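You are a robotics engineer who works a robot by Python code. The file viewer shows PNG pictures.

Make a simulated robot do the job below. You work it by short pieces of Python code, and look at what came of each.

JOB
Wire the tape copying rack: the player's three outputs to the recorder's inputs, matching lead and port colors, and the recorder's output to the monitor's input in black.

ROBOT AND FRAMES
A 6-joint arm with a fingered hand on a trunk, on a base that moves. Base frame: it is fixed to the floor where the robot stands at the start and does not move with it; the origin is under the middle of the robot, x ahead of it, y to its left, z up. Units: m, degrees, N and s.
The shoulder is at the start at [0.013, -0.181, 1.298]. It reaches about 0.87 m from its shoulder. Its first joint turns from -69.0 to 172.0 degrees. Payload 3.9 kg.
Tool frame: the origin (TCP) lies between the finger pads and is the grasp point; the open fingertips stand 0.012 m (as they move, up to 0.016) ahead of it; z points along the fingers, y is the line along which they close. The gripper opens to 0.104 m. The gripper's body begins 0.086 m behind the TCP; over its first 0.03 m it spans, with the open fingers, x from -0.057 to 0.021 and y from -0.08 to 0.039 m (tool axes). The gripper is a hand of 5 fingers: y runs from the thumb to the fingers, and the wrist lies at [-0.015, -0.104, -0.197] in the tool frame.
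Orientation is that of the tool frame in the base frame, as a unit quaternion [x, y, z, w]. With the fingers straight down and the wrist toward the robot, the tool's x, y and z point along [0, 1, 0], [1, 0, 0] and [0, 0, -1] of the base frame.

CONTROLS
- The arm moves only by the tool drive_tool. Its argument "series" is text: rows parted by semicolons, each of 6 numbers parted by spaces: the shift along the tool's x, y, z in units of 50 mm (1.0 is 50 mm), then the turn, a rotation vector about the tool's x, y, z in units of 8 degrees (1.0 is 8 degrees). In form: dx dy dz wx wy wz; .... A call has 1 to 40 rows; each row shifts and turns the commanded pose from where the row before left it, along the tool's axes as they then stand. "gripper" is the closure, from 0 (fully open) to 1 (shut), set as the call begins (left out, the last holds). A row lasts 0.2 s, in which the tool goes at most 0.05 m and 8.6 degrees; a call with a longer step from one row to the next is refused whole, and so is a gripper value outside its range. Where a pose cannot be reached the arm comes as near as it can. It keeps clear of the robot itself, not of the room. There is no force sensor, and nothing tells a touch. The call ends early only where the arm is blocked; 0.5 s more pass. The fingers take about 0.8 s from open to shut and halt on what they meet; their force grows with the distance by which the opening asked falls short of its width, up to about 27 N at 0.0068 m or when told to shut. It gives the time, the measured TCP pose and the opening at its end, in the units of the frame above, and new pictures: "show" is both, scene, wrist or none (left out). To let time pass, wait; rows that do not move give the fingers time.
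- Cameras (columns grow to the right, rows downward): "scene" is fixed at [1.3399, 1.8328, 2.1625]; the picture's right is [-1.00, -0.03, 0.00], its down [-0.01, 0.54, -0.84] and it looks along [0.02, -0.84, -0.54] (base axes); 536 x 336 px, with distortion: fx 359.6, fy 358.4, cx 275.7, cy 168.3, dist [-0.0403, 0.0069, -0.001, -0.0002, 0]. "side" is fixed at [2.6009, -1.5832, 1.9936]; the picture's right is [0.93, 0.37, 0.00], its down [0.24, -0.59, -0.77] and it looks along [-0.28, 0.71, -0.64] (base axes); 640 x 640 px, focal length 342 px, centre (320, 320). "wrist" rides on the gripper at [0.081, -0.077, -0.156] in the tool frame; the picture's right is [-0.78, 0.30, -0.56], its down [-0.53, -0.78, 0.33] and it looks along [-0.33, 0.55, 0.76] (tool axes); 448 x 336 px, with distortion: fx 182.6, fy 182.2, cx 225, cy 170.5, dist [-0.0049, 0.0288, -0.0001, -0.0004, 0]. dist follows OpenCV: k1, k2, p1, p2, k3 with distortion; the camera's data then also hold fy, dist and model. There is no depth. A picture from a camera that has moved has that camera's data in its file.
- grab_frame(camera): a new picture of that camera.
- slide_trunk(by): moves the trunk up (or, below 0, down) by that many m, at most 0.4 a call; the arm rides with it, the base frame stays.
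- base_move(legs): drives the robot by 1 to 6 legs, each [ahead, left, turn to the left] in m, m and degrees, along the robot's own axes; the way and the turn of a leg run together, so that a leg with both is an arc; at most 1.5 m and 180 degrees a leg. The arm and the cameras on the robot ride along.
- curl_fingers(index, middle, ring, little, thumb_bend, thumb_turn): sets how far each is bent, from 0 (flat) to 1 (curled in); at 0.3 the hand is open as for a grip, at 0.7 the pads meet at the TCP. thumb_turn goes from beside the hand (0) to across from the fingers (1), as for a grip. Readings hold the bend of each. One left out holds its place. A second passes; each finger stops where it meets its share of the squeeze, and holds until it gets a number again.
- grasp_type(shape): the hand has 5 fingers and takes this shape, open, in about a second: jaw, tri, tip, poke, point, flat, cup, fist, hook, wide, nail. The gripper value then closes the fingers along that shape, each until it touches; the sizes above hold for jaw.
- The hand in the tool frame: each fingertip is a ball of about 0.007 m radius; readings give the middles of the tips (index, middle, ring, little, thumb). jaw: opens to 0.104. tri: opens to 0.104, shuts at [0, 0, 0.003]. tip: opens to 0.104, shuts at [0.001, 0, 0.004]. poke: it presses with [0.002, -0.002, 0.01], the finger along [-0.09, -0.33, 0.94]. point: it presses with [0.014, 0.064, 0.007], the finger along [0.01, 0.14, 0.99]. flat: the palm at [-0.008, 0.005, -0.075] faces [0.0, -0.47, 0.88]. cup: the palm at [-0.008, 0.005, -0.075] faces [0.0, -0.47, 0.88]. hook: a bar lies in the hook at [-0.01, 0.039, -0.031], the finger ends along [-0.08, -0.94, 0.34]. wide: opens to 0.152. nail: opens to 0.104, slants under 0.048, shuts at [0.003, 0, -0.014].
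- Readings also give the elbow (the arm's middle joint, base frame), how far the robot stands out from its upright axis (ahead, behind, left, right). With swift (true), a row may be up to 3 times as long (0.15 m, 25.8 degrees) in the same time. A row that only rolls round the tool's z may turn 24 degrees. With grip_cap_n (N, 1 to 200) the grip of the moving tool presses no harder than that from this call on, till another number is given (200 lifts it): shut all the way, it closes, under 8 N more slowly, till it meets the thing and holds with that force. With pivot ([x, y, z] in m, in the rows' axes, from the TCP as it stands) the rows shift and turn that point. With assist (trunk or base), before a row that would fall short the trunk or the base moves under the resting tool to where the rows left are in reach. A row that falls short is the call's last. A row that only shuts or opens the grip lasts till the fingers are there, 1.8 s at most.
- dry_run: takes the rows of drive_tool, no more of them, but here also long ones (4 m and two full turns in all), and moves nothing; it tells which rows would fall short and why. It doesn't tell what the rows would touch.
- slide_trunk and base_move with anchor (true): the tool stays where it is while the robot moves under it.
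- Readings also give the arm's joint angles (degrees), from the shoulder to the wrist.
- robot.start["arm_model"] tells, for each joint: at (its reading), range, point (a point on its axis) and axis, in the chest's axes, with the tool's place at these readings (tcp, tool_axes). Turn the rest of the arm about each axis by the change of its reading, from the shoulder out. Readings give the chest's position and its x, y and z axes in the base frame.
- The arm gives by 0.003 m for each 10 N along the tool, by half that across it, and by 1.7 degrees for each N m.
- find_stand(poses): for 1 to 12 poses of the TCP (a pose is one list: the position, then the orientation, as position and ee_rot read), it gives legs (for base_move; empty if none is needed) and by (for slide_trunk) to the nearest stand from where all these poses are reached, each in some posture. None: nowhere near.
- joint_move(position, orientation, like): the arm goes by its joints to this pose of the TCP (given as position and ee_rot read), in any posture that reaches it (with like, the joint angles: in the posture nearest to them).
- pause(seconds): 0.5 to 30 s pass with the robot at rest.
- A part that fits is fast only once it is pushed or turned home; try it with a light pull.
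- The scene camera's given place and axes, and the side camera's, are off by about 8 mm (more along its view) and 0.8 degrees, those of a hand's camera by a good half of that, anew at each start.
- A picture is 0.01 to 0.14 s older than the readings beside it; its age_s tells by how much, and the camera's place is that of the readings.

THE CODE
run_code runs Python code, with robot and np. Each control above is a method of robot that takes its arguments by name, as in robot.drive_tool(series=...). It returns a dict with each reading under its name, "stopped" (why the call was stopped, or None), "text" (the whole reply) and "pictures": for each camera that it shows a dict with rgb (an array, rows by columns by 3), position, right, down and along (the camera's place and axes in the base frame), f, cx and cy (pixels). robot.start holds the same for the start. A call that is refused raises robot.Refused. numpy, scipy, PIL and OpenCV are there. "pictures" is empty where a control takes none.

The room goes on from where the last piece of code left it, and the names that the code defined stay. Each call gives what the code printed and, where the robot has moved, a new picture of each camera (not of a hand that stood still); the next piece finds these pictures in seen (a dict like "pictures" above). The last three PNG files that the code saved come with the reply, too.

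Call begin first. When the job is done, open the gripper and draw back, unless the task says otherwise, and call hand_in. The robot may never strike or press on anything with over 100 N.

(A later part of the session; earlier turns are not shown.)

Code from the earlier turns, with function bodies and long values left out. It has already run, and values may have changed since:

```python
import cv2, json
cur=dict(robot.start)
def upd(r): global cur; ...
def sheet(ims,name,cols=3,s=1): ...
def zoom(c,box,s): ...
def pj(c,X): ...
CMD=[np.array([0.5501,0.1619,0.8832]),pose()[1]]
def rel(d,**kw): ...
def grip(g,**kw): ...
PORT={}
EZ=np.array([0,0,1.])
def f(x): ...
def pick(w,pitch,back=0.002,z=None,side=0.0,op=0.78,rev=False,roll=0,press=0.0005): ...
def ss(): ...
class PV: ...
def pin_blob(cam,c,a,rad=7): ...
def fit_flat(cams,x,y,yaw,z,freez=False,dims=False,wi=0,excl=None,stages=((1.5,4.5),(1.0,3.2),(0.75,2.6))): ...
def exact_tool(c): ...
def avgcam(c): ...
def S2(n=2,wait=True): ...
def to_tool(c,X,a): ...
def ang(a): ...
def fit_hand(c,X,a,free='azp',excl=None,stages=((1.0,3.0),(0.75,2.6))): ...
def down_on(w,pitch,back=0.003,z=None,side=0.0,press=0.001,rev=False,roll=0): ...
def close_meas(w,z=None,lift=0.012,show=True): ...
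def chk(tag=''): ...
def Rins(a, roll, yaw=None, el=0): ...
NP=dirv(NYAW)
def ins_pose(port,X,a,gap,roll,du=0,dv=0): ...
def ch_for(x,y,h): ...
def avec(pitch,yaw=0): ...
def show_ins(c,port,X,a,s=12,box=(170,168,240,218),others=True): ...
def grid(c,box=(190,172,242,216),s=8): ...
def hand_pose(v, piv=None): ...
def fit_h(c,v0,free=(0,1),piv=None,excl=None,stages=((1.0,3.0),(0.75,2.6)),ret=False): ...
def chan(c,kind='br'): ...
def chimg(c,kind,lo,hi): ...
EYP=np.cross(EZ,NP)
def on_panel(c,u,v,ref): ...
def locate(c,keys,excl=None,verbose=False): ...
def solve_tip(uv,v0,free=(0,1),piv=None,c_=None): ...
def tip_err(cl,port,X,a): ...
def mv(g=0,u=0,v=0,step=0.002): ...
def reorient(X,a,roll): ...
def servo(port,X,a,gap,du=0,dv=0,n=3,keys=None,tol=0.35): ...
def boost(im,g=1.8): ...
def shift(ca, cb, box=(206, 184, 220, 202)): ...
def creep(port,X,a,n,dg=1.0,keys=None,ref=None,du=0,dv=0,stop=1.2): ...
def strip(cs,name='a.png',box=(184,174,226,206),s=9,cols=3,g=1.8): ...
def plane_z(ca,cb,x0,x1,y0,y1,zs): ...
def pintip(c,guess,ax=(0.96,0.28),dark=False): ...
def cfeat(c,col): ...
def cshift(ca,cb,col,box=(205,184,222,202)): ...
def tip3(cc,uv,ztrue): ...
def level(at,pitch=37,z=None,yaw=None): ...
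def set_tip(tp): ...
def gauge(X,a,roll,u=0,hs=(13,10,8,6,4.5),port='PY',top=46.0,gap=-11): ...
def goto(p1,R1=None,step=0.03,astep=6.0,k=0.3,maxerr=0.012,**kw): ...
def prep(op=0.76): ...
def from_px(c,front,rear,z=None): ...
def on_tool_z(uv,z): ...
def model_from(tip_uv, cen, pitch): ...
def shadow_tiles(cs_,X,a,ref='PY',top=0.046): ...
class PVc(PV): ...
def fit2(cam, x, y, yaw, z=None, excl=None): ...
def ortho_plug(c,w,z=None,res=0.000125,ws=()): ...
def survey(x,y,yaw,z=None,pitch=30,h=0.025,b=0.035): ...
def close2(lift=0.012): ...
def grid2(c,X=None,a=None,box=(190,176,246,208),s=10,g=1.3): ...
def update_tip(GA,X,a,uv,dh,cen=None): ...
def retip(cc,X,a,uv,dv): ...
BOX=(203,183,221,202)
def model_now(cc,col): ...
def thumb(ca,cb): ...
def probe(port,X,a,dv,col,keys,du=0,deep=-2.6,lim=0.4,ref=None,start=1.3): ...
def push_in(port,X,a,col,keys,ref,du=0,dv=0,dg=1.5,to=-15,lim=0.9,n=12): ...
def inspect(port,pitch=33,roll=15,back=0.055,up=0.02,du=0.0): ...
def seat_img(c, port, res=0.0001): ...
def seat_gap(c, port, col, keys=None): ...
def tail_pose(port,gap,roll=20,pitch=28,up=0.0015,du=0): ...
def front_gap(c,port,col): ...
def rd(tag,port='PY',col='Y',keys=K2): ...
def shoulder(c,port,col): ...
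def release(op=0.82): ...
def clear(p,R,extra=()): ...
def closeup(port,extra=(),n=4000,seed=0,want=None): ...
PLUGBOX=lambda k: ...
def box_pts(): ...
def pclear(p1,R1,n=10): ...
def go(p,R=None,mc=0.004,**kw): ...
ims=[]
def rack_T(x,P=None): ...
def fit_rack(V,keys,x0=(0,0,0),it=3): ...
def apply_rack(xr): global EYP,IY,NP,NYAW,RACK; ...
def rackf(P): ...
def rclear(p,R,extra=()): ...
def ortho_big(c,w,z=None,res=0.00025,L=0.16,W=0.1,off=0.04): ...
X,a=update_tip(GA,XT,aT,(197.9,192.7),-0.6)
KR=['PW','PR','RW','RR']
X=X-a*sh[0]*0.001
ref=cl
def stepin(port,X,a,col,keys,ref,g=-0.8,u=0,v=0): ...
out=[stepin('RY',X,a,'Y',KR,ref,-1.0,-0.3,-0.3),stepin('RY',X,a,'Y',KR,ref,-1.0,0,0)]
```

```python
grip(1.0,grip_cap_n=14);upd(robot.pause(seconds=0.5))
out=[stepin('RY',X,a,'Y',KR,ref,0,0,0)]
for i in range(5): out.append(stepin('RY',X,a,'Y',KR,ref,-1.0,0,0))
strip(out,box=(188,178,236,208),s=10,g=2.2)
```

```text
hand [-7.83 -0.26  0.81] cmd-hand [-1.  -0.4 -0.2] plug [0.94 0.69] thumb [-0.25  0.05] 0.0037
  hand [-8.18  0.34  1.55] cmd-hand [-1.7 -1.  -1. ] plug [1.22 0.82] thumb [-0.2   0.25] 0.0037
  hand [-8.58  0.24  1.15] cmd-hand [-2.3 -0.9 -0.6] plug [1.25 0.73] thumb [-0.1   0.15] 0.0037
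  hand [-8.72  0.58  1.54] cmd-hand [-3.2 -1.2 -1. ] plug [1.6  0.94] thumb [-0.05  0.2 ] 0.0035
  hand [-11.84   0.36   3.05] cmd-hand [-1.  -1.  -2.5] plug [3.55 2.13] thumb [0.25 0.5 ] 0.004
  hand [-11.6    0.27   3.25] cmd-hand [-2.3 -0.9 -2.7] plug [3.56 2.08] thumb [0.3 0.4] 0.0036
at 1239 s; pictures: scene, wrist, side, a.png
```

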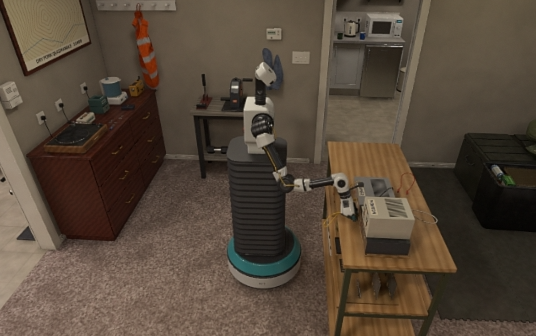

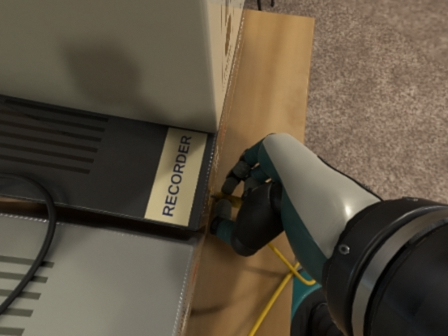

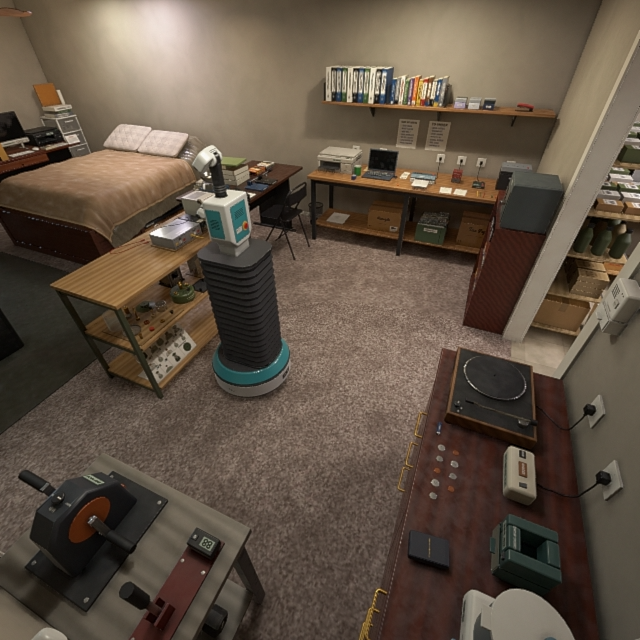

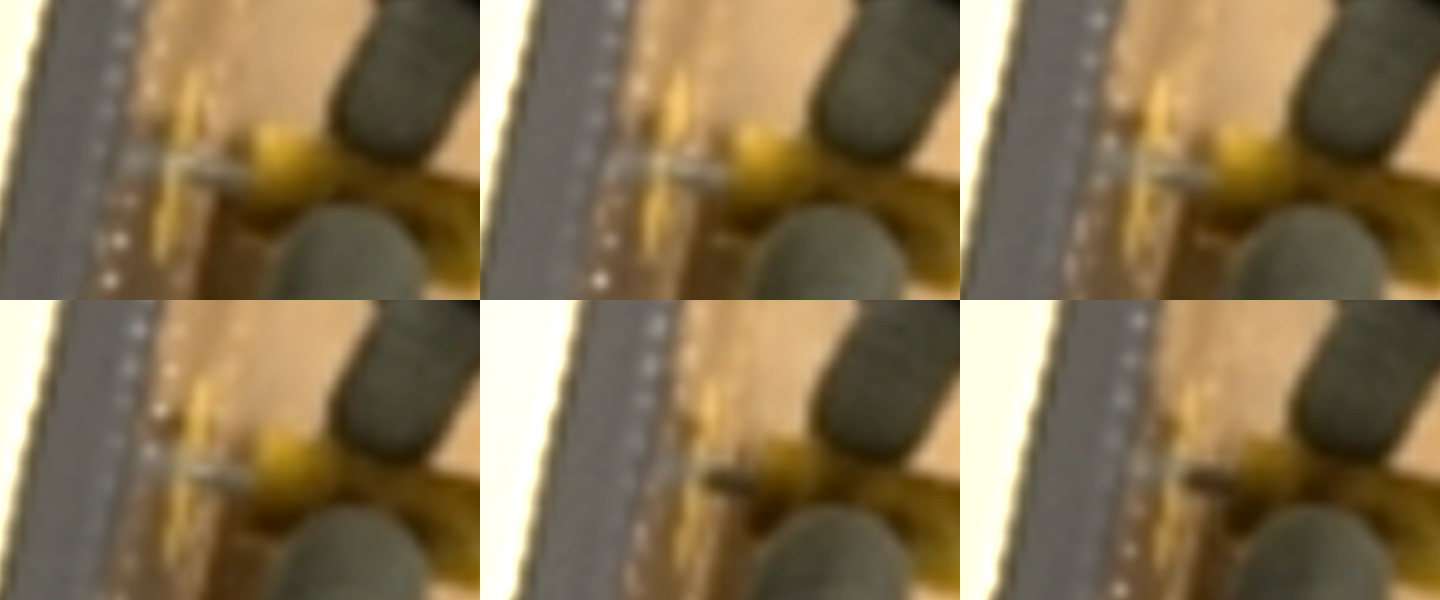

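```python
B3=lambda:np.stack([NP,EYP,EZ],1)
def raw(tag='',n=2):
    c=S2(n);d=((CMD[0]-exact_tool(c)[0])@B3()*1e3);e=tip_err(c,PT,X,a);print(tag,'hand',e.round(1),'cmd-hand',d.round(1),cur['gripper_width']);return c
PT='RY'
out=[raw('now')]
mv(2.0);out.append(raw('back'))
mv(0,0,-1.5);out.append(raw('down'))
mv(0,0,-1.0);out.append(raw('down'))
mv(-1.5,0,0);out.append(raw('in'))
mv(-1.0,0,0);out.append(raw('in'))
strip(out,box=(188,178,236,208),s=10,g=2.4)
```

```text
now hand [-11.8  -0.5   1.8] cmd-hand [-2.1 -0.2 -1.3] 0.0036
back hand [-11.4   0.2   1.3] cmd-hand [-0.5 -0.9 -0.7] 0.0033
down hand [-11.    0.5   1.5] cmd-hand [-0.8 -1.3 -2.4] 0.0034
down hand [-10.9   0.1   0.9] cmd-hand [-0.9 -0.8 -2.7] 0.0036
in hand [-11.7   0.2   1.1] cmd-hand [-1.7 -0.9 -2.9] 0.0038
in hand [-11.7   0.3   1.1] cmd-hand [-2.6 -1.1 -2.9] 0.0038
at 1244 s; pictures: scene, wrist, side, a.png
```

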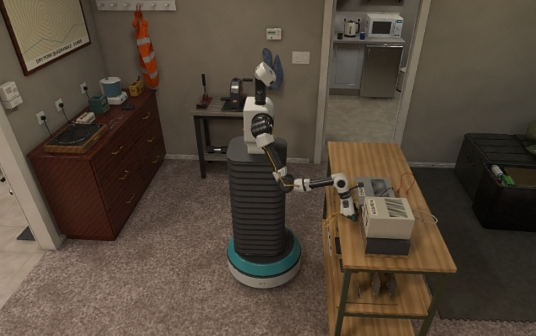

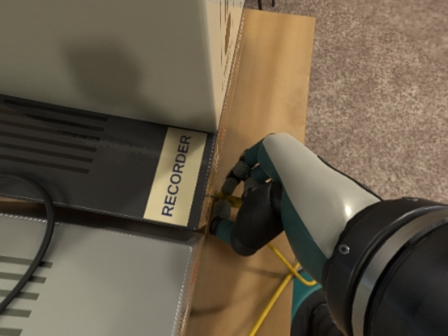

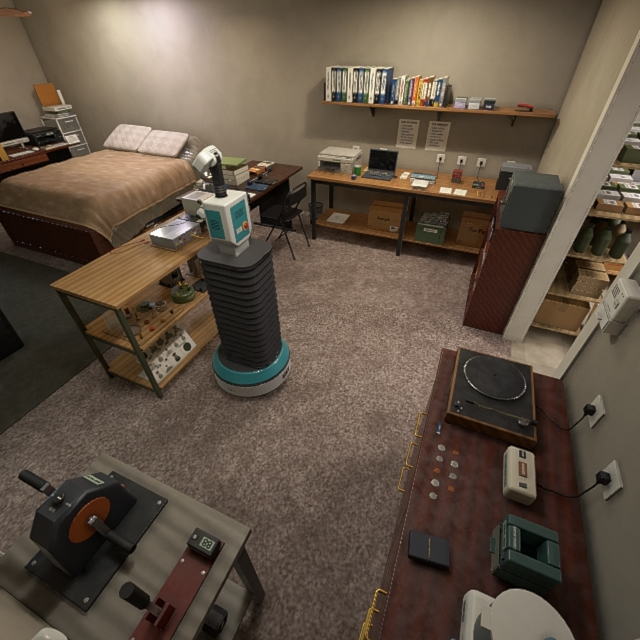

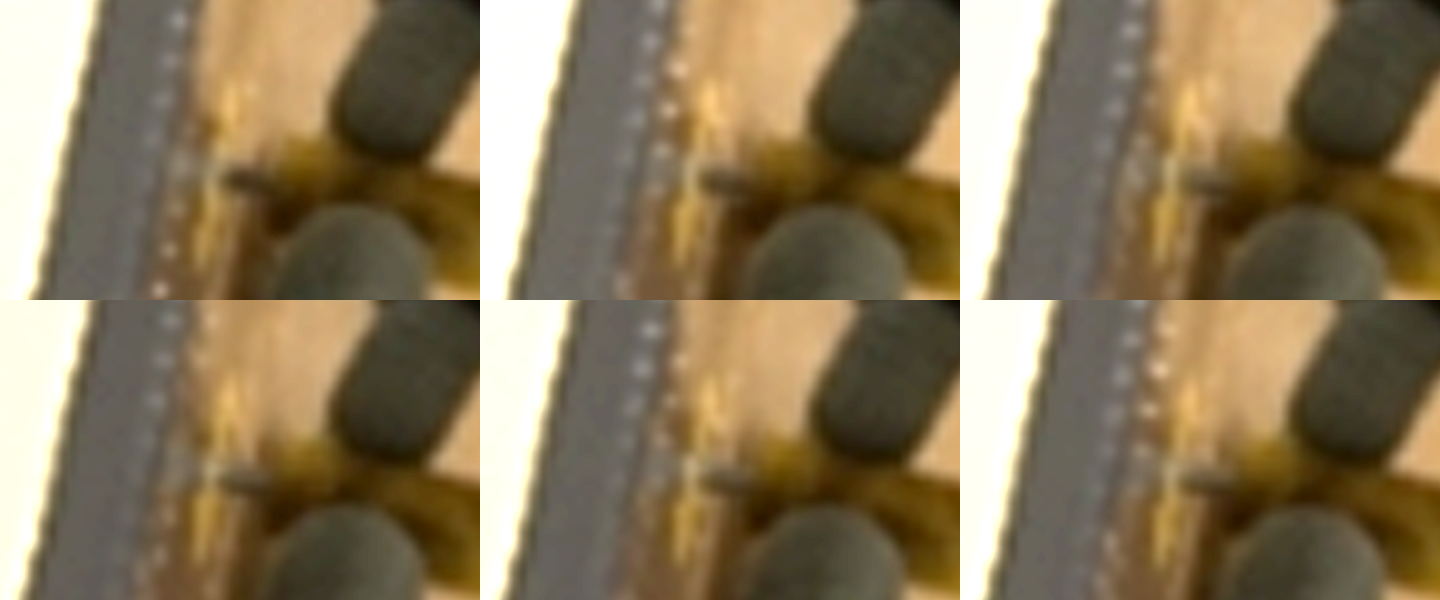

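```python
out=[]
mv(1.0,0.8,2.4);out.append(raw('centre'))
mv(-1.3,0,0);out.append(raw('push'))
for u,v in ((0,1.0),(1.0,-1.0),(-1.0,-1.0),(-1.0,1.0)):
    mv(0,u,v);out.append(raw('wig'))
mv(0,1.0,0)
strip(out,box=(188,178,236,208),s=10,g=2.4)
```

```text
centre hand [-11.4   0.1   1.3] cmd-hand [-2.  -0.1 -0.8] 0.0039
push hand [-11.4   0.1   1.3] cmd-hand [-3.2 -0.  -0.8] 0.0039
wig hand [-10.9   0.5   1.1] cmd-hand [-3.8 -0.4  0.3] 0.0039
wig hand [-11.5   1.2   0.6] cmd-hand [-3.2 -0.1 -0.2] 0.0039
wig hand [-11.6   1.1   0.5] cmd-hand [-3.1 -1.  -1. ] 0.0039
wig hand [-11.2   0.1   1.5] cmd-hand [-3.5 -1.  -1.1] 0.0039
at 1250 s; pictures: scene, wrist, side, a.png
```

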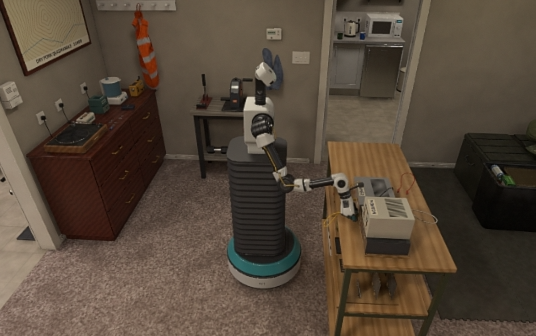

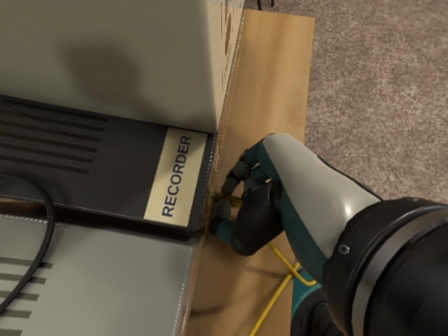

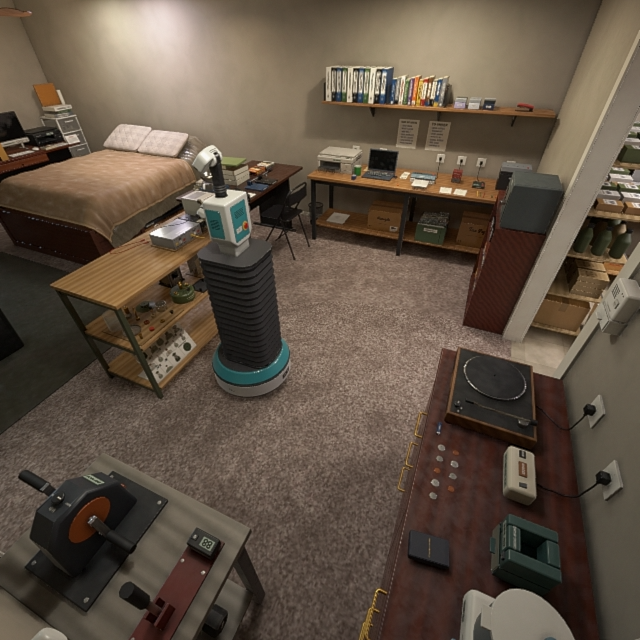

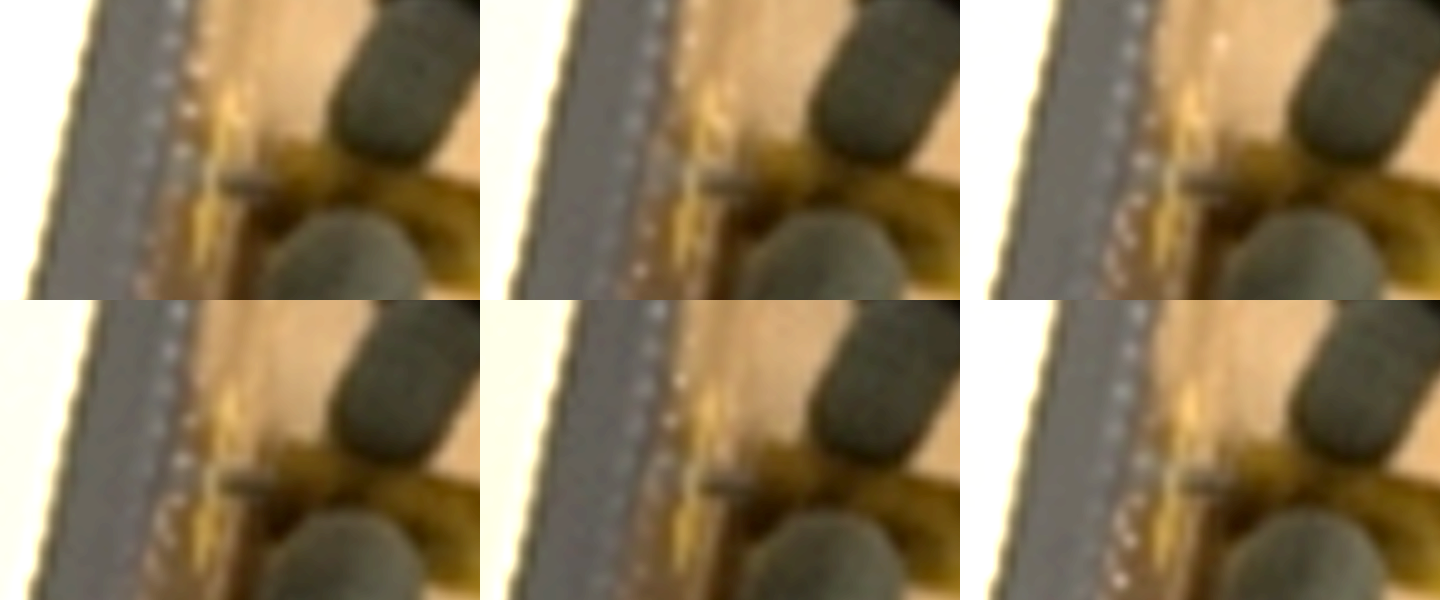

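```python
mv(3.0,0.2,0.3)
release(0.80);upd(robot.pause(seconds=0.5))
c1=S2(3)
mv(4,0,0);up=-CMD[1][:,2]
rel(up*0.012+EZ*0.012+NP*0.008);rel(EZ*0.02+NP*0.005)
c2=S2(3)
b=closeup('RY',[PLUGBOX('RY'),PLUGBOX('PY')]);print(b[0],b[3:],rclear(b[1],b[2]))
go(b[1]+[0.01,0,0.03],b[2],step=0.01,astep=3);go(b[1],b[2],step=0.008)
c=S2(4);cl=locate(c,['PW','PR','RW','RR'],verbose=True)
u,v=pj(cl,PORT['RY']+NP*0.012)[0]
sheet([seat_img(cl,'RY'),boost(zoom(c,(u-40,v-22.86,u+40,v+22.86),7),1.5)[:320,:560]],'a.png',2,1.3)
CU_RY=cl
```

```text
0.07171139849571155 (np.float64(89.38671153748336), np.float64(308.99349005096883)) 0.0265332262766658
corr [ 0.1  -0.29 -0.21 -0.25 -0.06 -0.04] {'RW': [-0.0, 0.01]}
at 1264 s; pictures: scene, wrist, side, a.png
```

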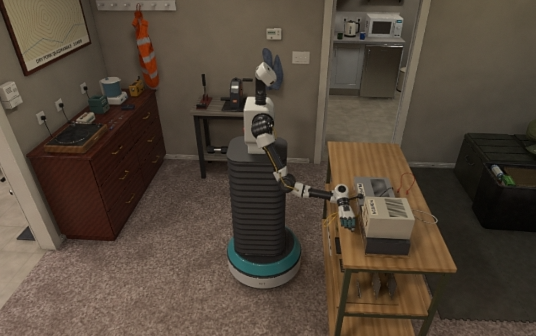

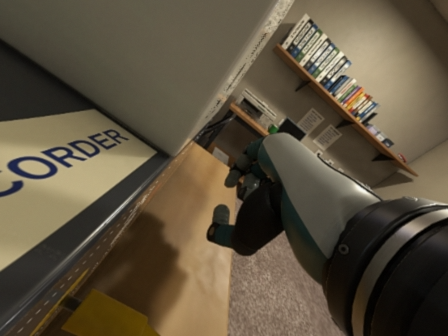

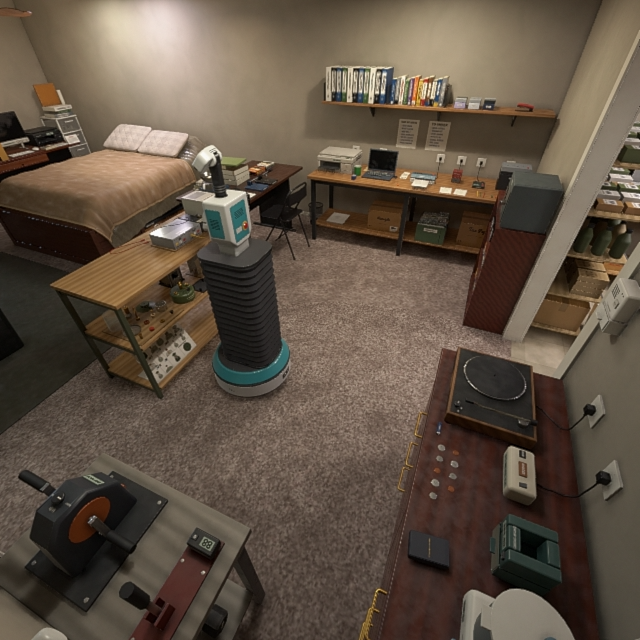

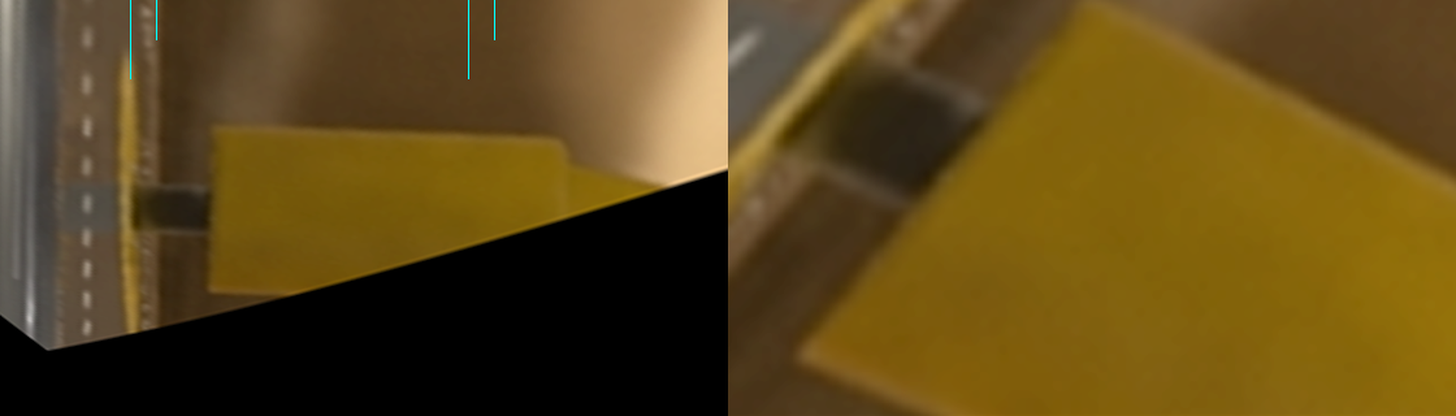

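```python
go(CMD[0]+[0.015,0,0.04],step=0.01)
prep(0.80)
p,R=tail_pose('RY',0.0385)
print(rclear(p,R))
go(p+[0.01,0,0.05],R,step=0.01,astep=3);go(p-R[:,2]*0.02,R,step=0.008);go(p,R,step=0.004)
KR=['PW','PR','RW','RR']
def hand_at(cl,port):
    pp,RR=exact_tool(cl);return (pp+RR@np.array([0.0033,-0.0018,-0.0142])-PORT[port])@B3()*1e3
tgt=(p+R@np.array([0.0033,-0.0018,-0.0142])-PORT['RY'])@B3()*1e3;print(tgt)
for i in range(2):
    cl=locate(S2(2),KR);h=hand_at(cl,'RY');print(h.round(2))
    if np.abs(h-tgt).max()<0.5: break
    mv(*((tgt-h)*0.8))
cA=locate(S2(3),KR);print(hand_at(cA,'RY').round(2))
grip(1.0,grip_cap_n=5);upd(robot.pause(seconds=0.7))
cB=locate(S2(3),KR);print(hand_at(cB,'RY').round(2),cur['gripper_width'],cur['fingertips'][0],cur['fingertips'][4])
strip([cA,cB],box=(170,168,250,218),s=9,g=2.0,cols=2)
```

```text
0.026618949747074773
[38.5     0.513   1.4095]
[38.48  0.92  1.51]
[38.51  0.88  1.47]
[38.43  1.04  0.98] 0.0024 [0.0037, 0.0069, -0.0121] [0.0021, -0.0132, -0.015]
at 1278 s; pictures: scene, wrist, side, a.png
```

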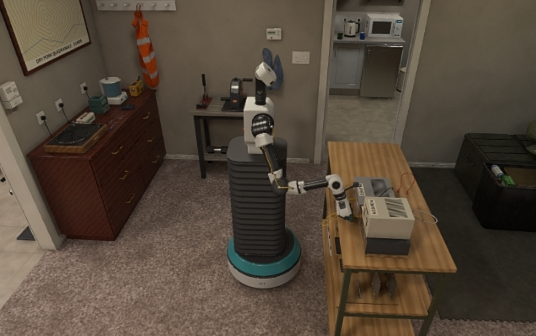

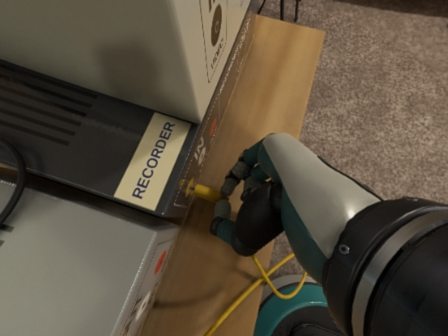

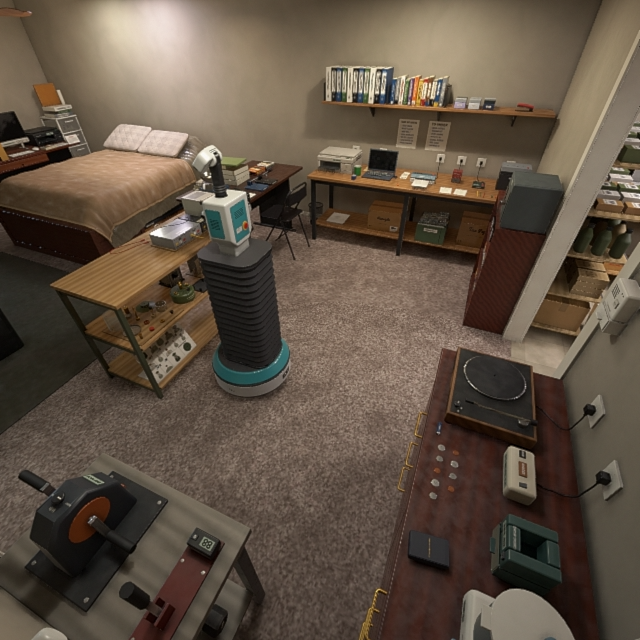

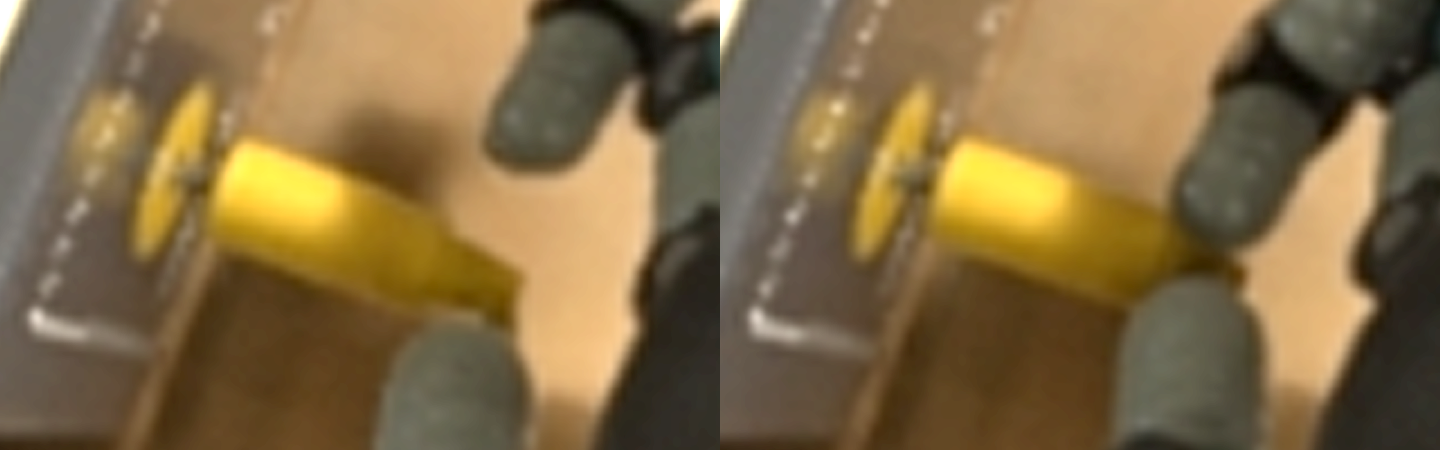

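```python
def dither(r=0.8,turns=1,n=8,g=0.0):
    p0,R0=CMD;pts=[np.zeros(3)]
    N=n*turns
    for i in range(1,N+1):
        rr=r*(i/N if turns>1 else 1);t=2*np.pi*i/n
        pts.append((EYP*rr*np.cos(t)+EZ*rr*np.sin(t)+NP*g*i/N)/1e3)
    pts.append(NP*g/1e3)
    rows=[np.r_[R0.T@(b-a_)/0.05,0,0,0] for a_,b in zip(pts[:-1],pts[1:])]
    r_=upd(robot.drive_tool(series=';'.join(' '.join('%.6f'%x for x in rw) for rw in rows)));CMD[0]=p0+pts[-1]
    return r_
def rdh(tag,port,keys):
    cl=locate(S2(3),keys);h=hand_at(cl,port);d=(CMD[0]-exact_tool(cl)[0])@B3()*1e3
    print(tag,'hand',h.round(2),'cmd-hand',d.round(1),cur['gripper_width'],'thumb',thumb(cB,cl).round(2));return cl
grip(1.0,grip_cap_n=14);upd(robot.pause(seconds=0.5))
out=[rdh('grip','RY',KR)]
for i in range(5):
    dither(0.8,1,8,-1.0);out.append(rdh('push%d'%i,'RY',KR))
strip(out,box=(178,172,238,212),s=8,g=1.8,cols=3)
```

```text
grip hand [37.88  0.78  0.48] cmd-hand [ 0.9 -0.1  1.1] 0.0016 thumb [ 0.75 -0.5 ]
push0 hand [37.44  0.44 -0.1 ] cmd-hand [0.3 0.3 1.7] 0.001 thumb [ 1.   -0.55]
push1 hand [37.09  0.36  0.83] cmd-hand [-0.3  0.4  0.8] 0.0006 thumb [ 1.15 -0.55]
push2 hand [36.77  0.69  0.6 ] cmd-hand [-1.  0.  1.] 0.0006 thumb [ 1.15 -0.6 ]
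push3 hand [36.32  0.84  0.39] cmd-hand [-1.6 -0.1  1.2] 0.0006 thumb [ 1.35 -0.55]
push4 hand [36.07  0.99  0.23] cmd-hand [-2.3 -0.3  1.4] 0.0007 thumb [ 1.5  -0.55]
at 1292 s; pictures: scene, wrist, side, a.png
```

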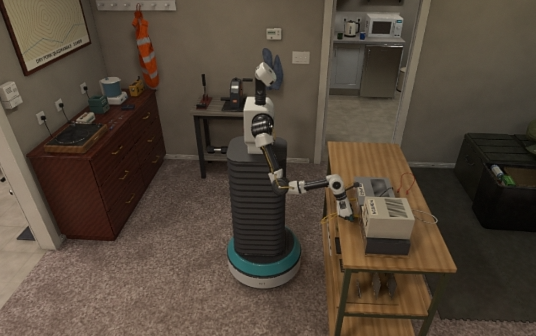

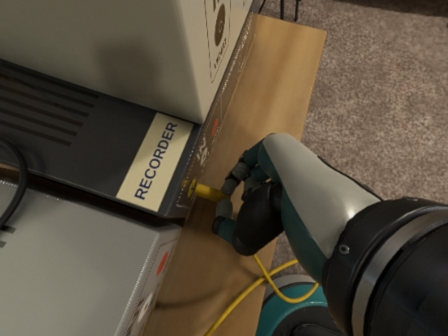

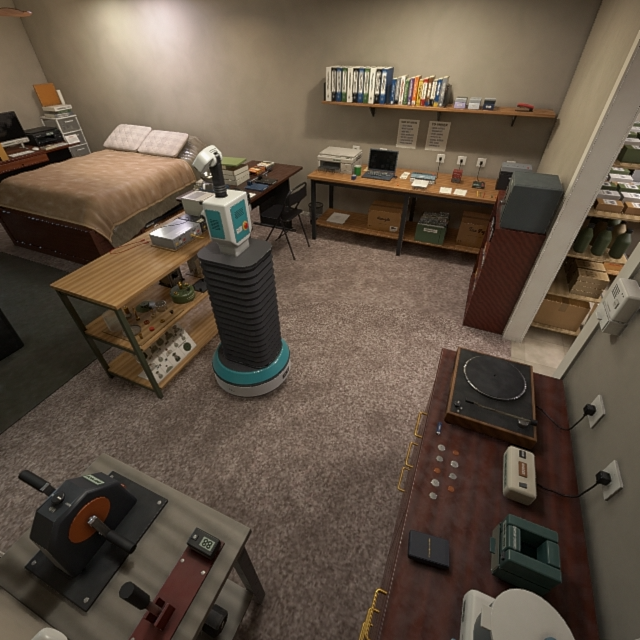

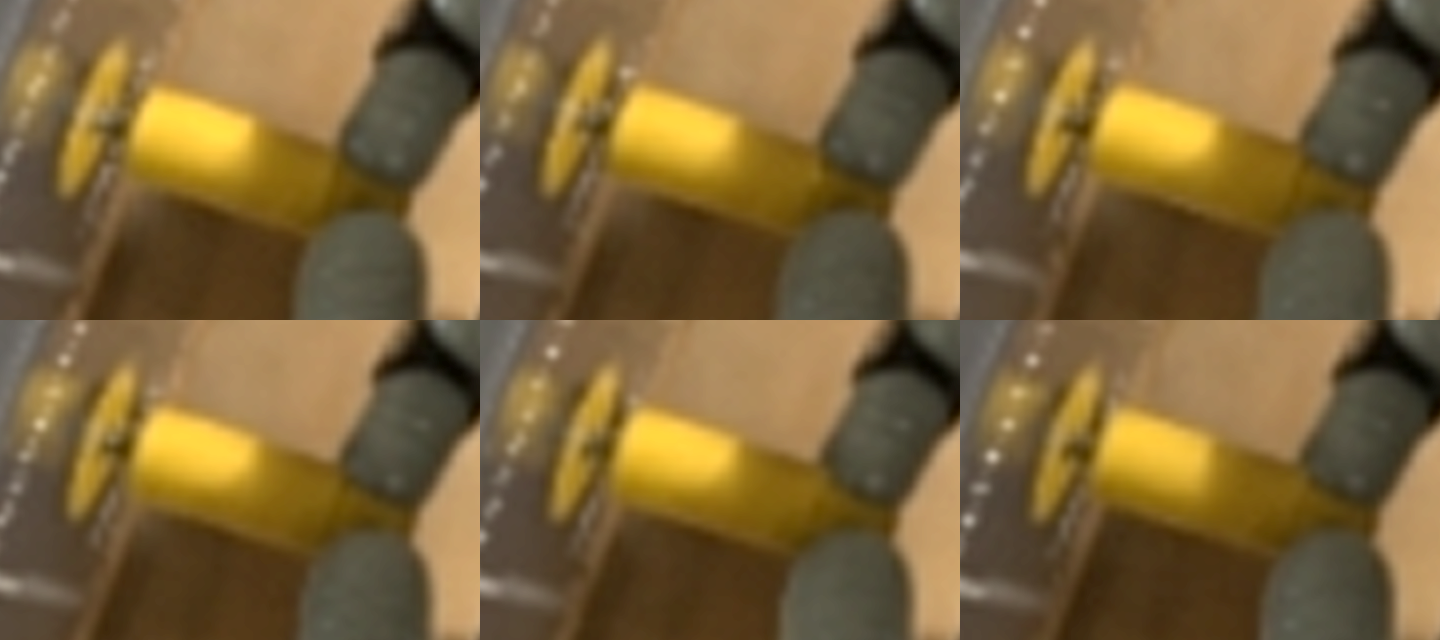

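```python
mv(0,0.1,-1.1);out=[rdh('low','RY',KR)]
for i in range(5):
    dither(1.0,2,8,-0.8);out.append(rdh('push%d'%i,'RY',KR))
    if ((CMD[0]-exact_tool(out[-1])[0])@NP)<-0.0048: break
strip(out,box=(178,172,238,212),s=8,g=1.8,cols=3)
```

```text
low hand [36.05  1.    0.08] cmd-hand [-2.3 -0.2  0.4] 0.0007 thumb [ 1.45 -0.6 ]
push0 hand [35.62  0.87 -0.54] cmd-hand [-2.7 -0.   1.1] 0.0009 thumb [ 1.55 -0.7 ]
push1 hand [34.99  1.23 -0.74] cmd-hand [-2.9 -0.4  1.3] 0.0009 thumb [ 1.7 -0.5]
push2 hand [34.56  1.08 -0.29] cmd-hand [-3.3 -0.2  0.8] 0.001 thumb [ 1.8 -0.5]
push3 hand [34.05  1.18 -0.95] cmd-hand [-3.5 -0.4  1.5] 0.001 thumb [ 1.95 -0.35]
push4 hand [31.88  0.93 -0.99] cmd-hand [-2.1 -0.1  1.5] 0.0014 thumb [ 1.85 -0.55]
at 1314 s; pictures: scene, wrist, side, a.png
```

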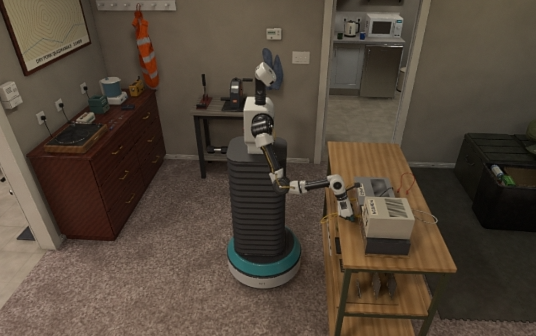

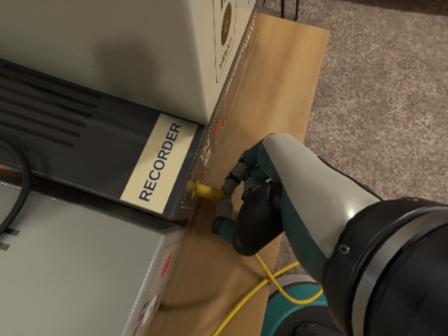

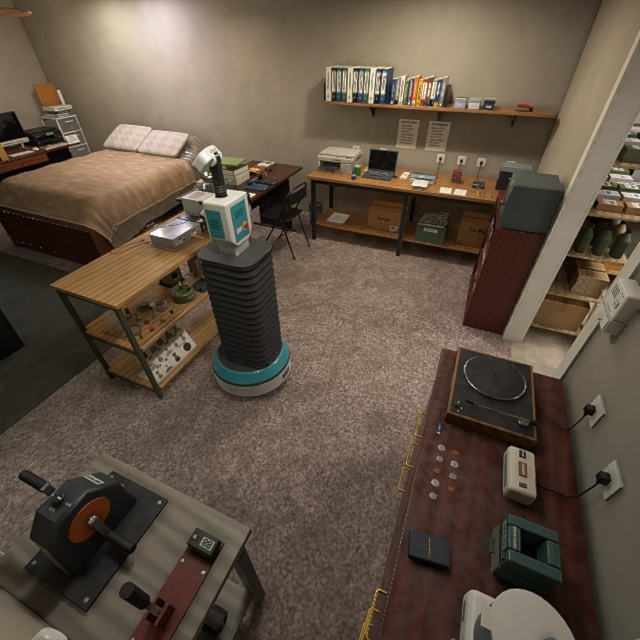

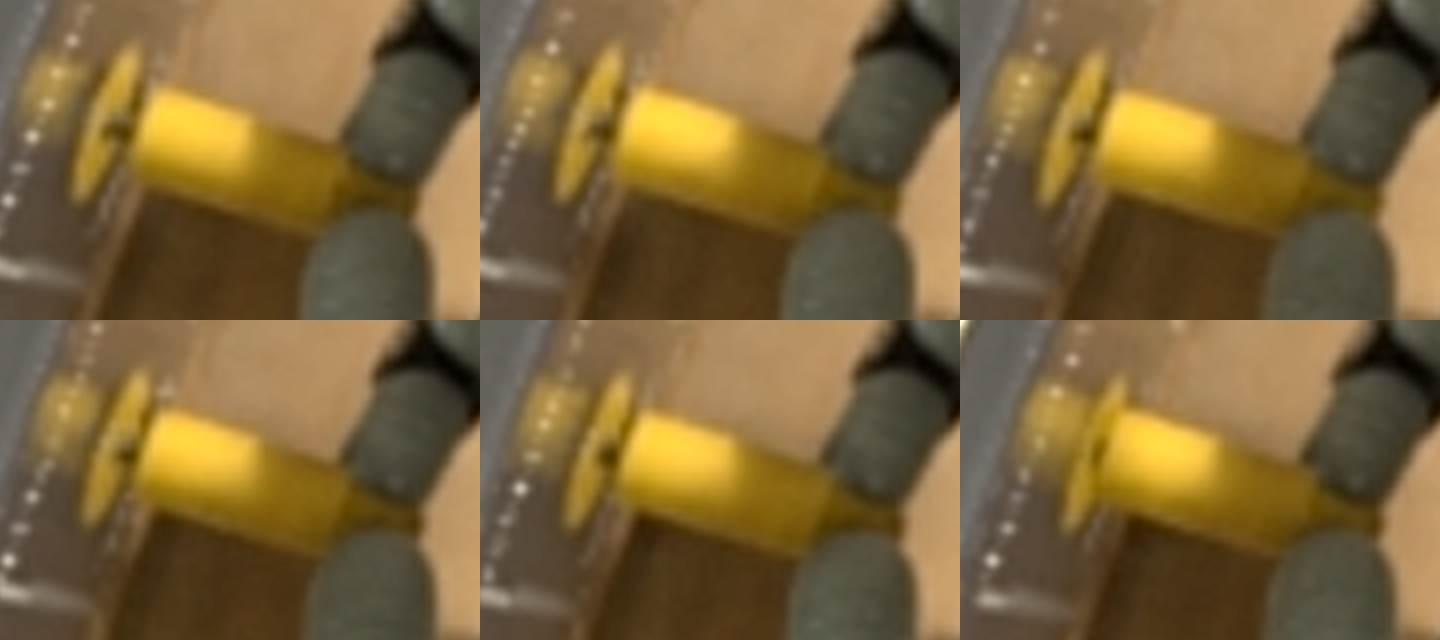

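```python
out=[]
for i in range(4):
    dither(1.0,2,8,-0.8);out.append(rdh('push%d'%i,'RY',KR))
    if ((CMD[0]-exact_tool(out[-1])[0])@NP)<-0.0046: break
strip(out,box=(178,172,238,212),s=8,g=1.8,cols=3)
```

```text
push0 hand [31.29  0.69 -1.62] cmd-hand [-2.4  0.2  2.1] 0.0014 thumb [ 1.75 -0.65]
push1 hand [30.68  0.91 -1.75] cmd-hand [-2.6 -0.1  2.3] 0.0014 thumb [ 1.75 -0.65]
push2 hand [30.23  1.05 -1.71] cmd-hand [-2.9 -0.2  2.2] 0.0016 thumb [ 1.9  -0.65]
push3 hand [30.07  0.82 -1.55] cmd-hand [-3.5 -0.   2.1] 0.0017 thumb [ 1.95 -0.6 ]
at 1330 s; pictures: scene, wrist, side, a.png
```

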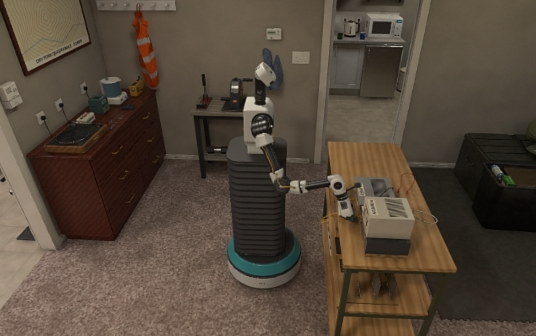

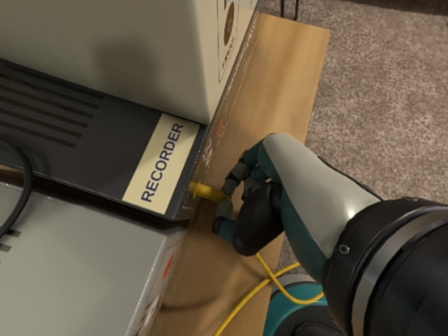

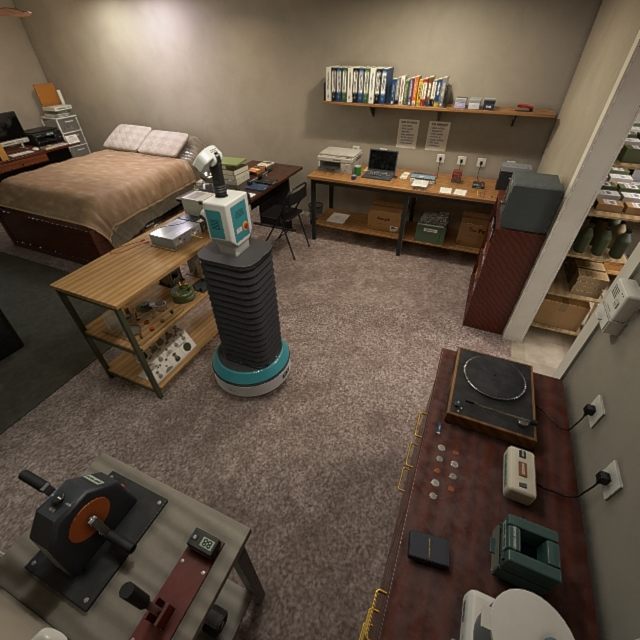

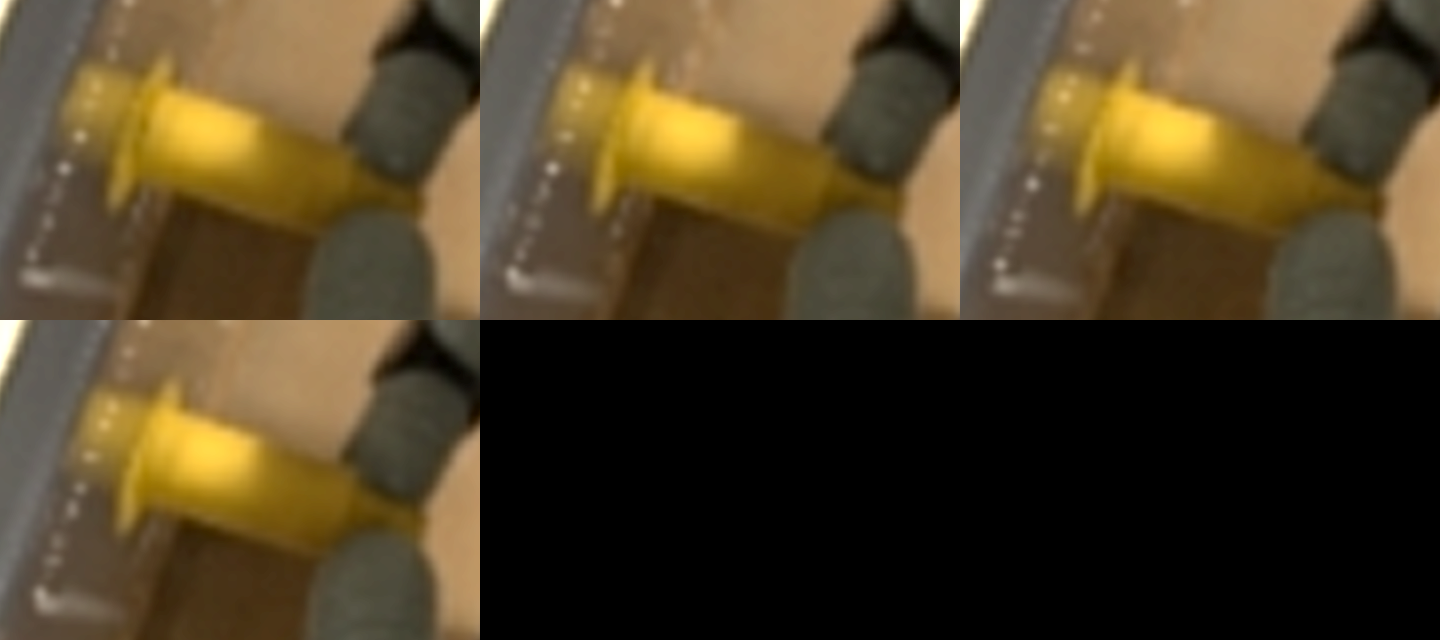

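```python
out=[]
for i in range(3):
    dither(1.0,2,8,-0.7);out.append(rdh('push%d'%i,'RY',KR))
    if ((CMD[0]-exact_tool(out[-1])[0])@NP)<-0.0046: break
def unload_release(port,keys,op=0.80):
    cl=locate(S2(2),keys);d=(CMD[0]-exact_tool(cl)[0])@B3()*1e3
    mv(-d[0]+1.5,-d[1]*0.5,-d[2]*0.3)
    release(op);upd(robot.pause(seconds=0.3))
    mv(3,0,0);up=-CMD[1][:,2]
    rel(up*0.012+EZ*0.012+NP*0.008);rel(EZ*0.02+NP*0.005)
unload_release('RY',KR)
def close_view(port,occ,keys,seed=0):
    b=closeup(port,[PLUGBOX(k) for k in occ],seed=seed);print(round(b[0],3),b[3:],round(rclear(b[1],b[2]),3))
    go(b[1]+[0.01,0,0.03],b[2],step=0.01,astep=3);go(b[1],b[2],step=0.008)
    c=S2(4)
    try: cl=locate(c,keys)
    except Exception: cl=c
    u,v=pj(cl,PORT[port]+NP*0.012)[0]
    return cl,[seat_img(cl,port),boost(zoom(c,(u-40,v-22.86,u+40,v+22.86),7),1.5)[:320,:560]]
cl,ims=close_view('RY',['RY','PY'],KR)
sheet(ims,'a.png',2,1.3)
strip(out,'b.png',box=(178,172,238,212),s=8,g=1.8,cols=3)
```

```text
push0 hand [29.86  1.11 -1.56] cmd-hand [-4.  -0.3  2.1] 0.0015 thumb [ 2.  -0.3]
push1 hand [29.69  1.2  -1.95] cmd-hand [-4.5 -0.4  2.5] 0.0016 thumb [ 2.15 -0.35]
push2 hand [29.48  1.26 -2.07] cmd-hand [-5.1 -0.4  2.6] 0.0016 thumb [ 2.2  -0.45]
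Traceback (most recent call last):
  File "code140", line 11, in <module>
    unload_release('RY',KR)
    ~~~~~~~~~~~~~~^^^^^^^^^
  File "code140", line 8, in unload_release
    release(op);upd(robot.pause(seconds=0.3))
                    ~~~~~~~~~~~^^^^^^^^^^^^^
Refused: 0.3 is not a number from 0.5 to 30
at 1345 s; pictures: scene, wrist, side
```

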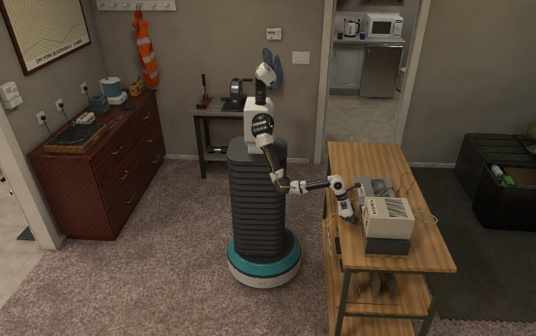

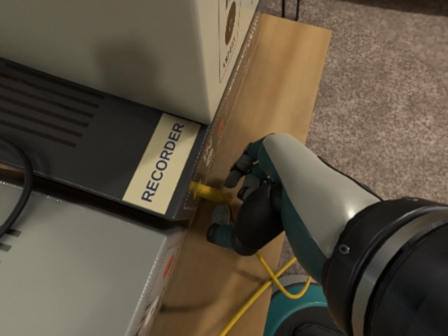

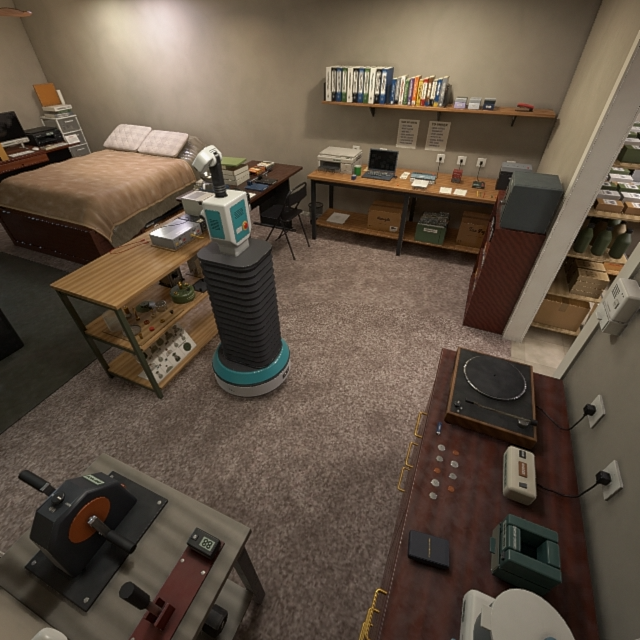

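```python
def retreat():
    mv(3,0,0);up=-CMD[1][:,2]
    rel(up*0.012+EZ*0.012+NP*0.008);rel(EZ*0.02+NP*0.005)
def unload_release(port,keys,op=0.80):
    cl=locate(S2(2),keys);d=(CMD[0]-exact_tool(cl)[0])@B3()*1e3
    mv(-d[0]+1.0,-d[1]*0.5,-d[2]*0.3)
    release(op);upd(robot.pause(seconds=0.5));retreat()
retreat()
def close_view(port,occ,keys,seed=0):
    b=closeup(port,[PLUGBOX(k) for k in occ],seed=seed);print(round(b[0],3),b[3:],round(rclear(b[1],b[2]),3))
    go(b[1]+[0.01,0,0.03],b[2],step=0.01,astep=3);go(b[1],b[2],step=0.008)
    c=S2(4)
    try: cl=locate(c,keys)
    except Exception: cl=c
    u,v=pj(cl,PORT[port]+NP*0.012)[0]
    return cl,[seat_img(cl,port),boost(zoom(c,(u-40,v-22.86,u+40,v+22.86),7),1.5)[:320,:560]]
cl,ims=close_view('RY',['RY','PY'],KR)
ims=[cv2.resize(i,(560,320)) for i in ims]
sheet(ims,'a.png',2,1.3)
```

```text
0.072 (np.float64(89.38671153748336), np.float64(308.99349005096883)) 0.027
at 1355 s; pictures: scene, wrist, side, a.png
```

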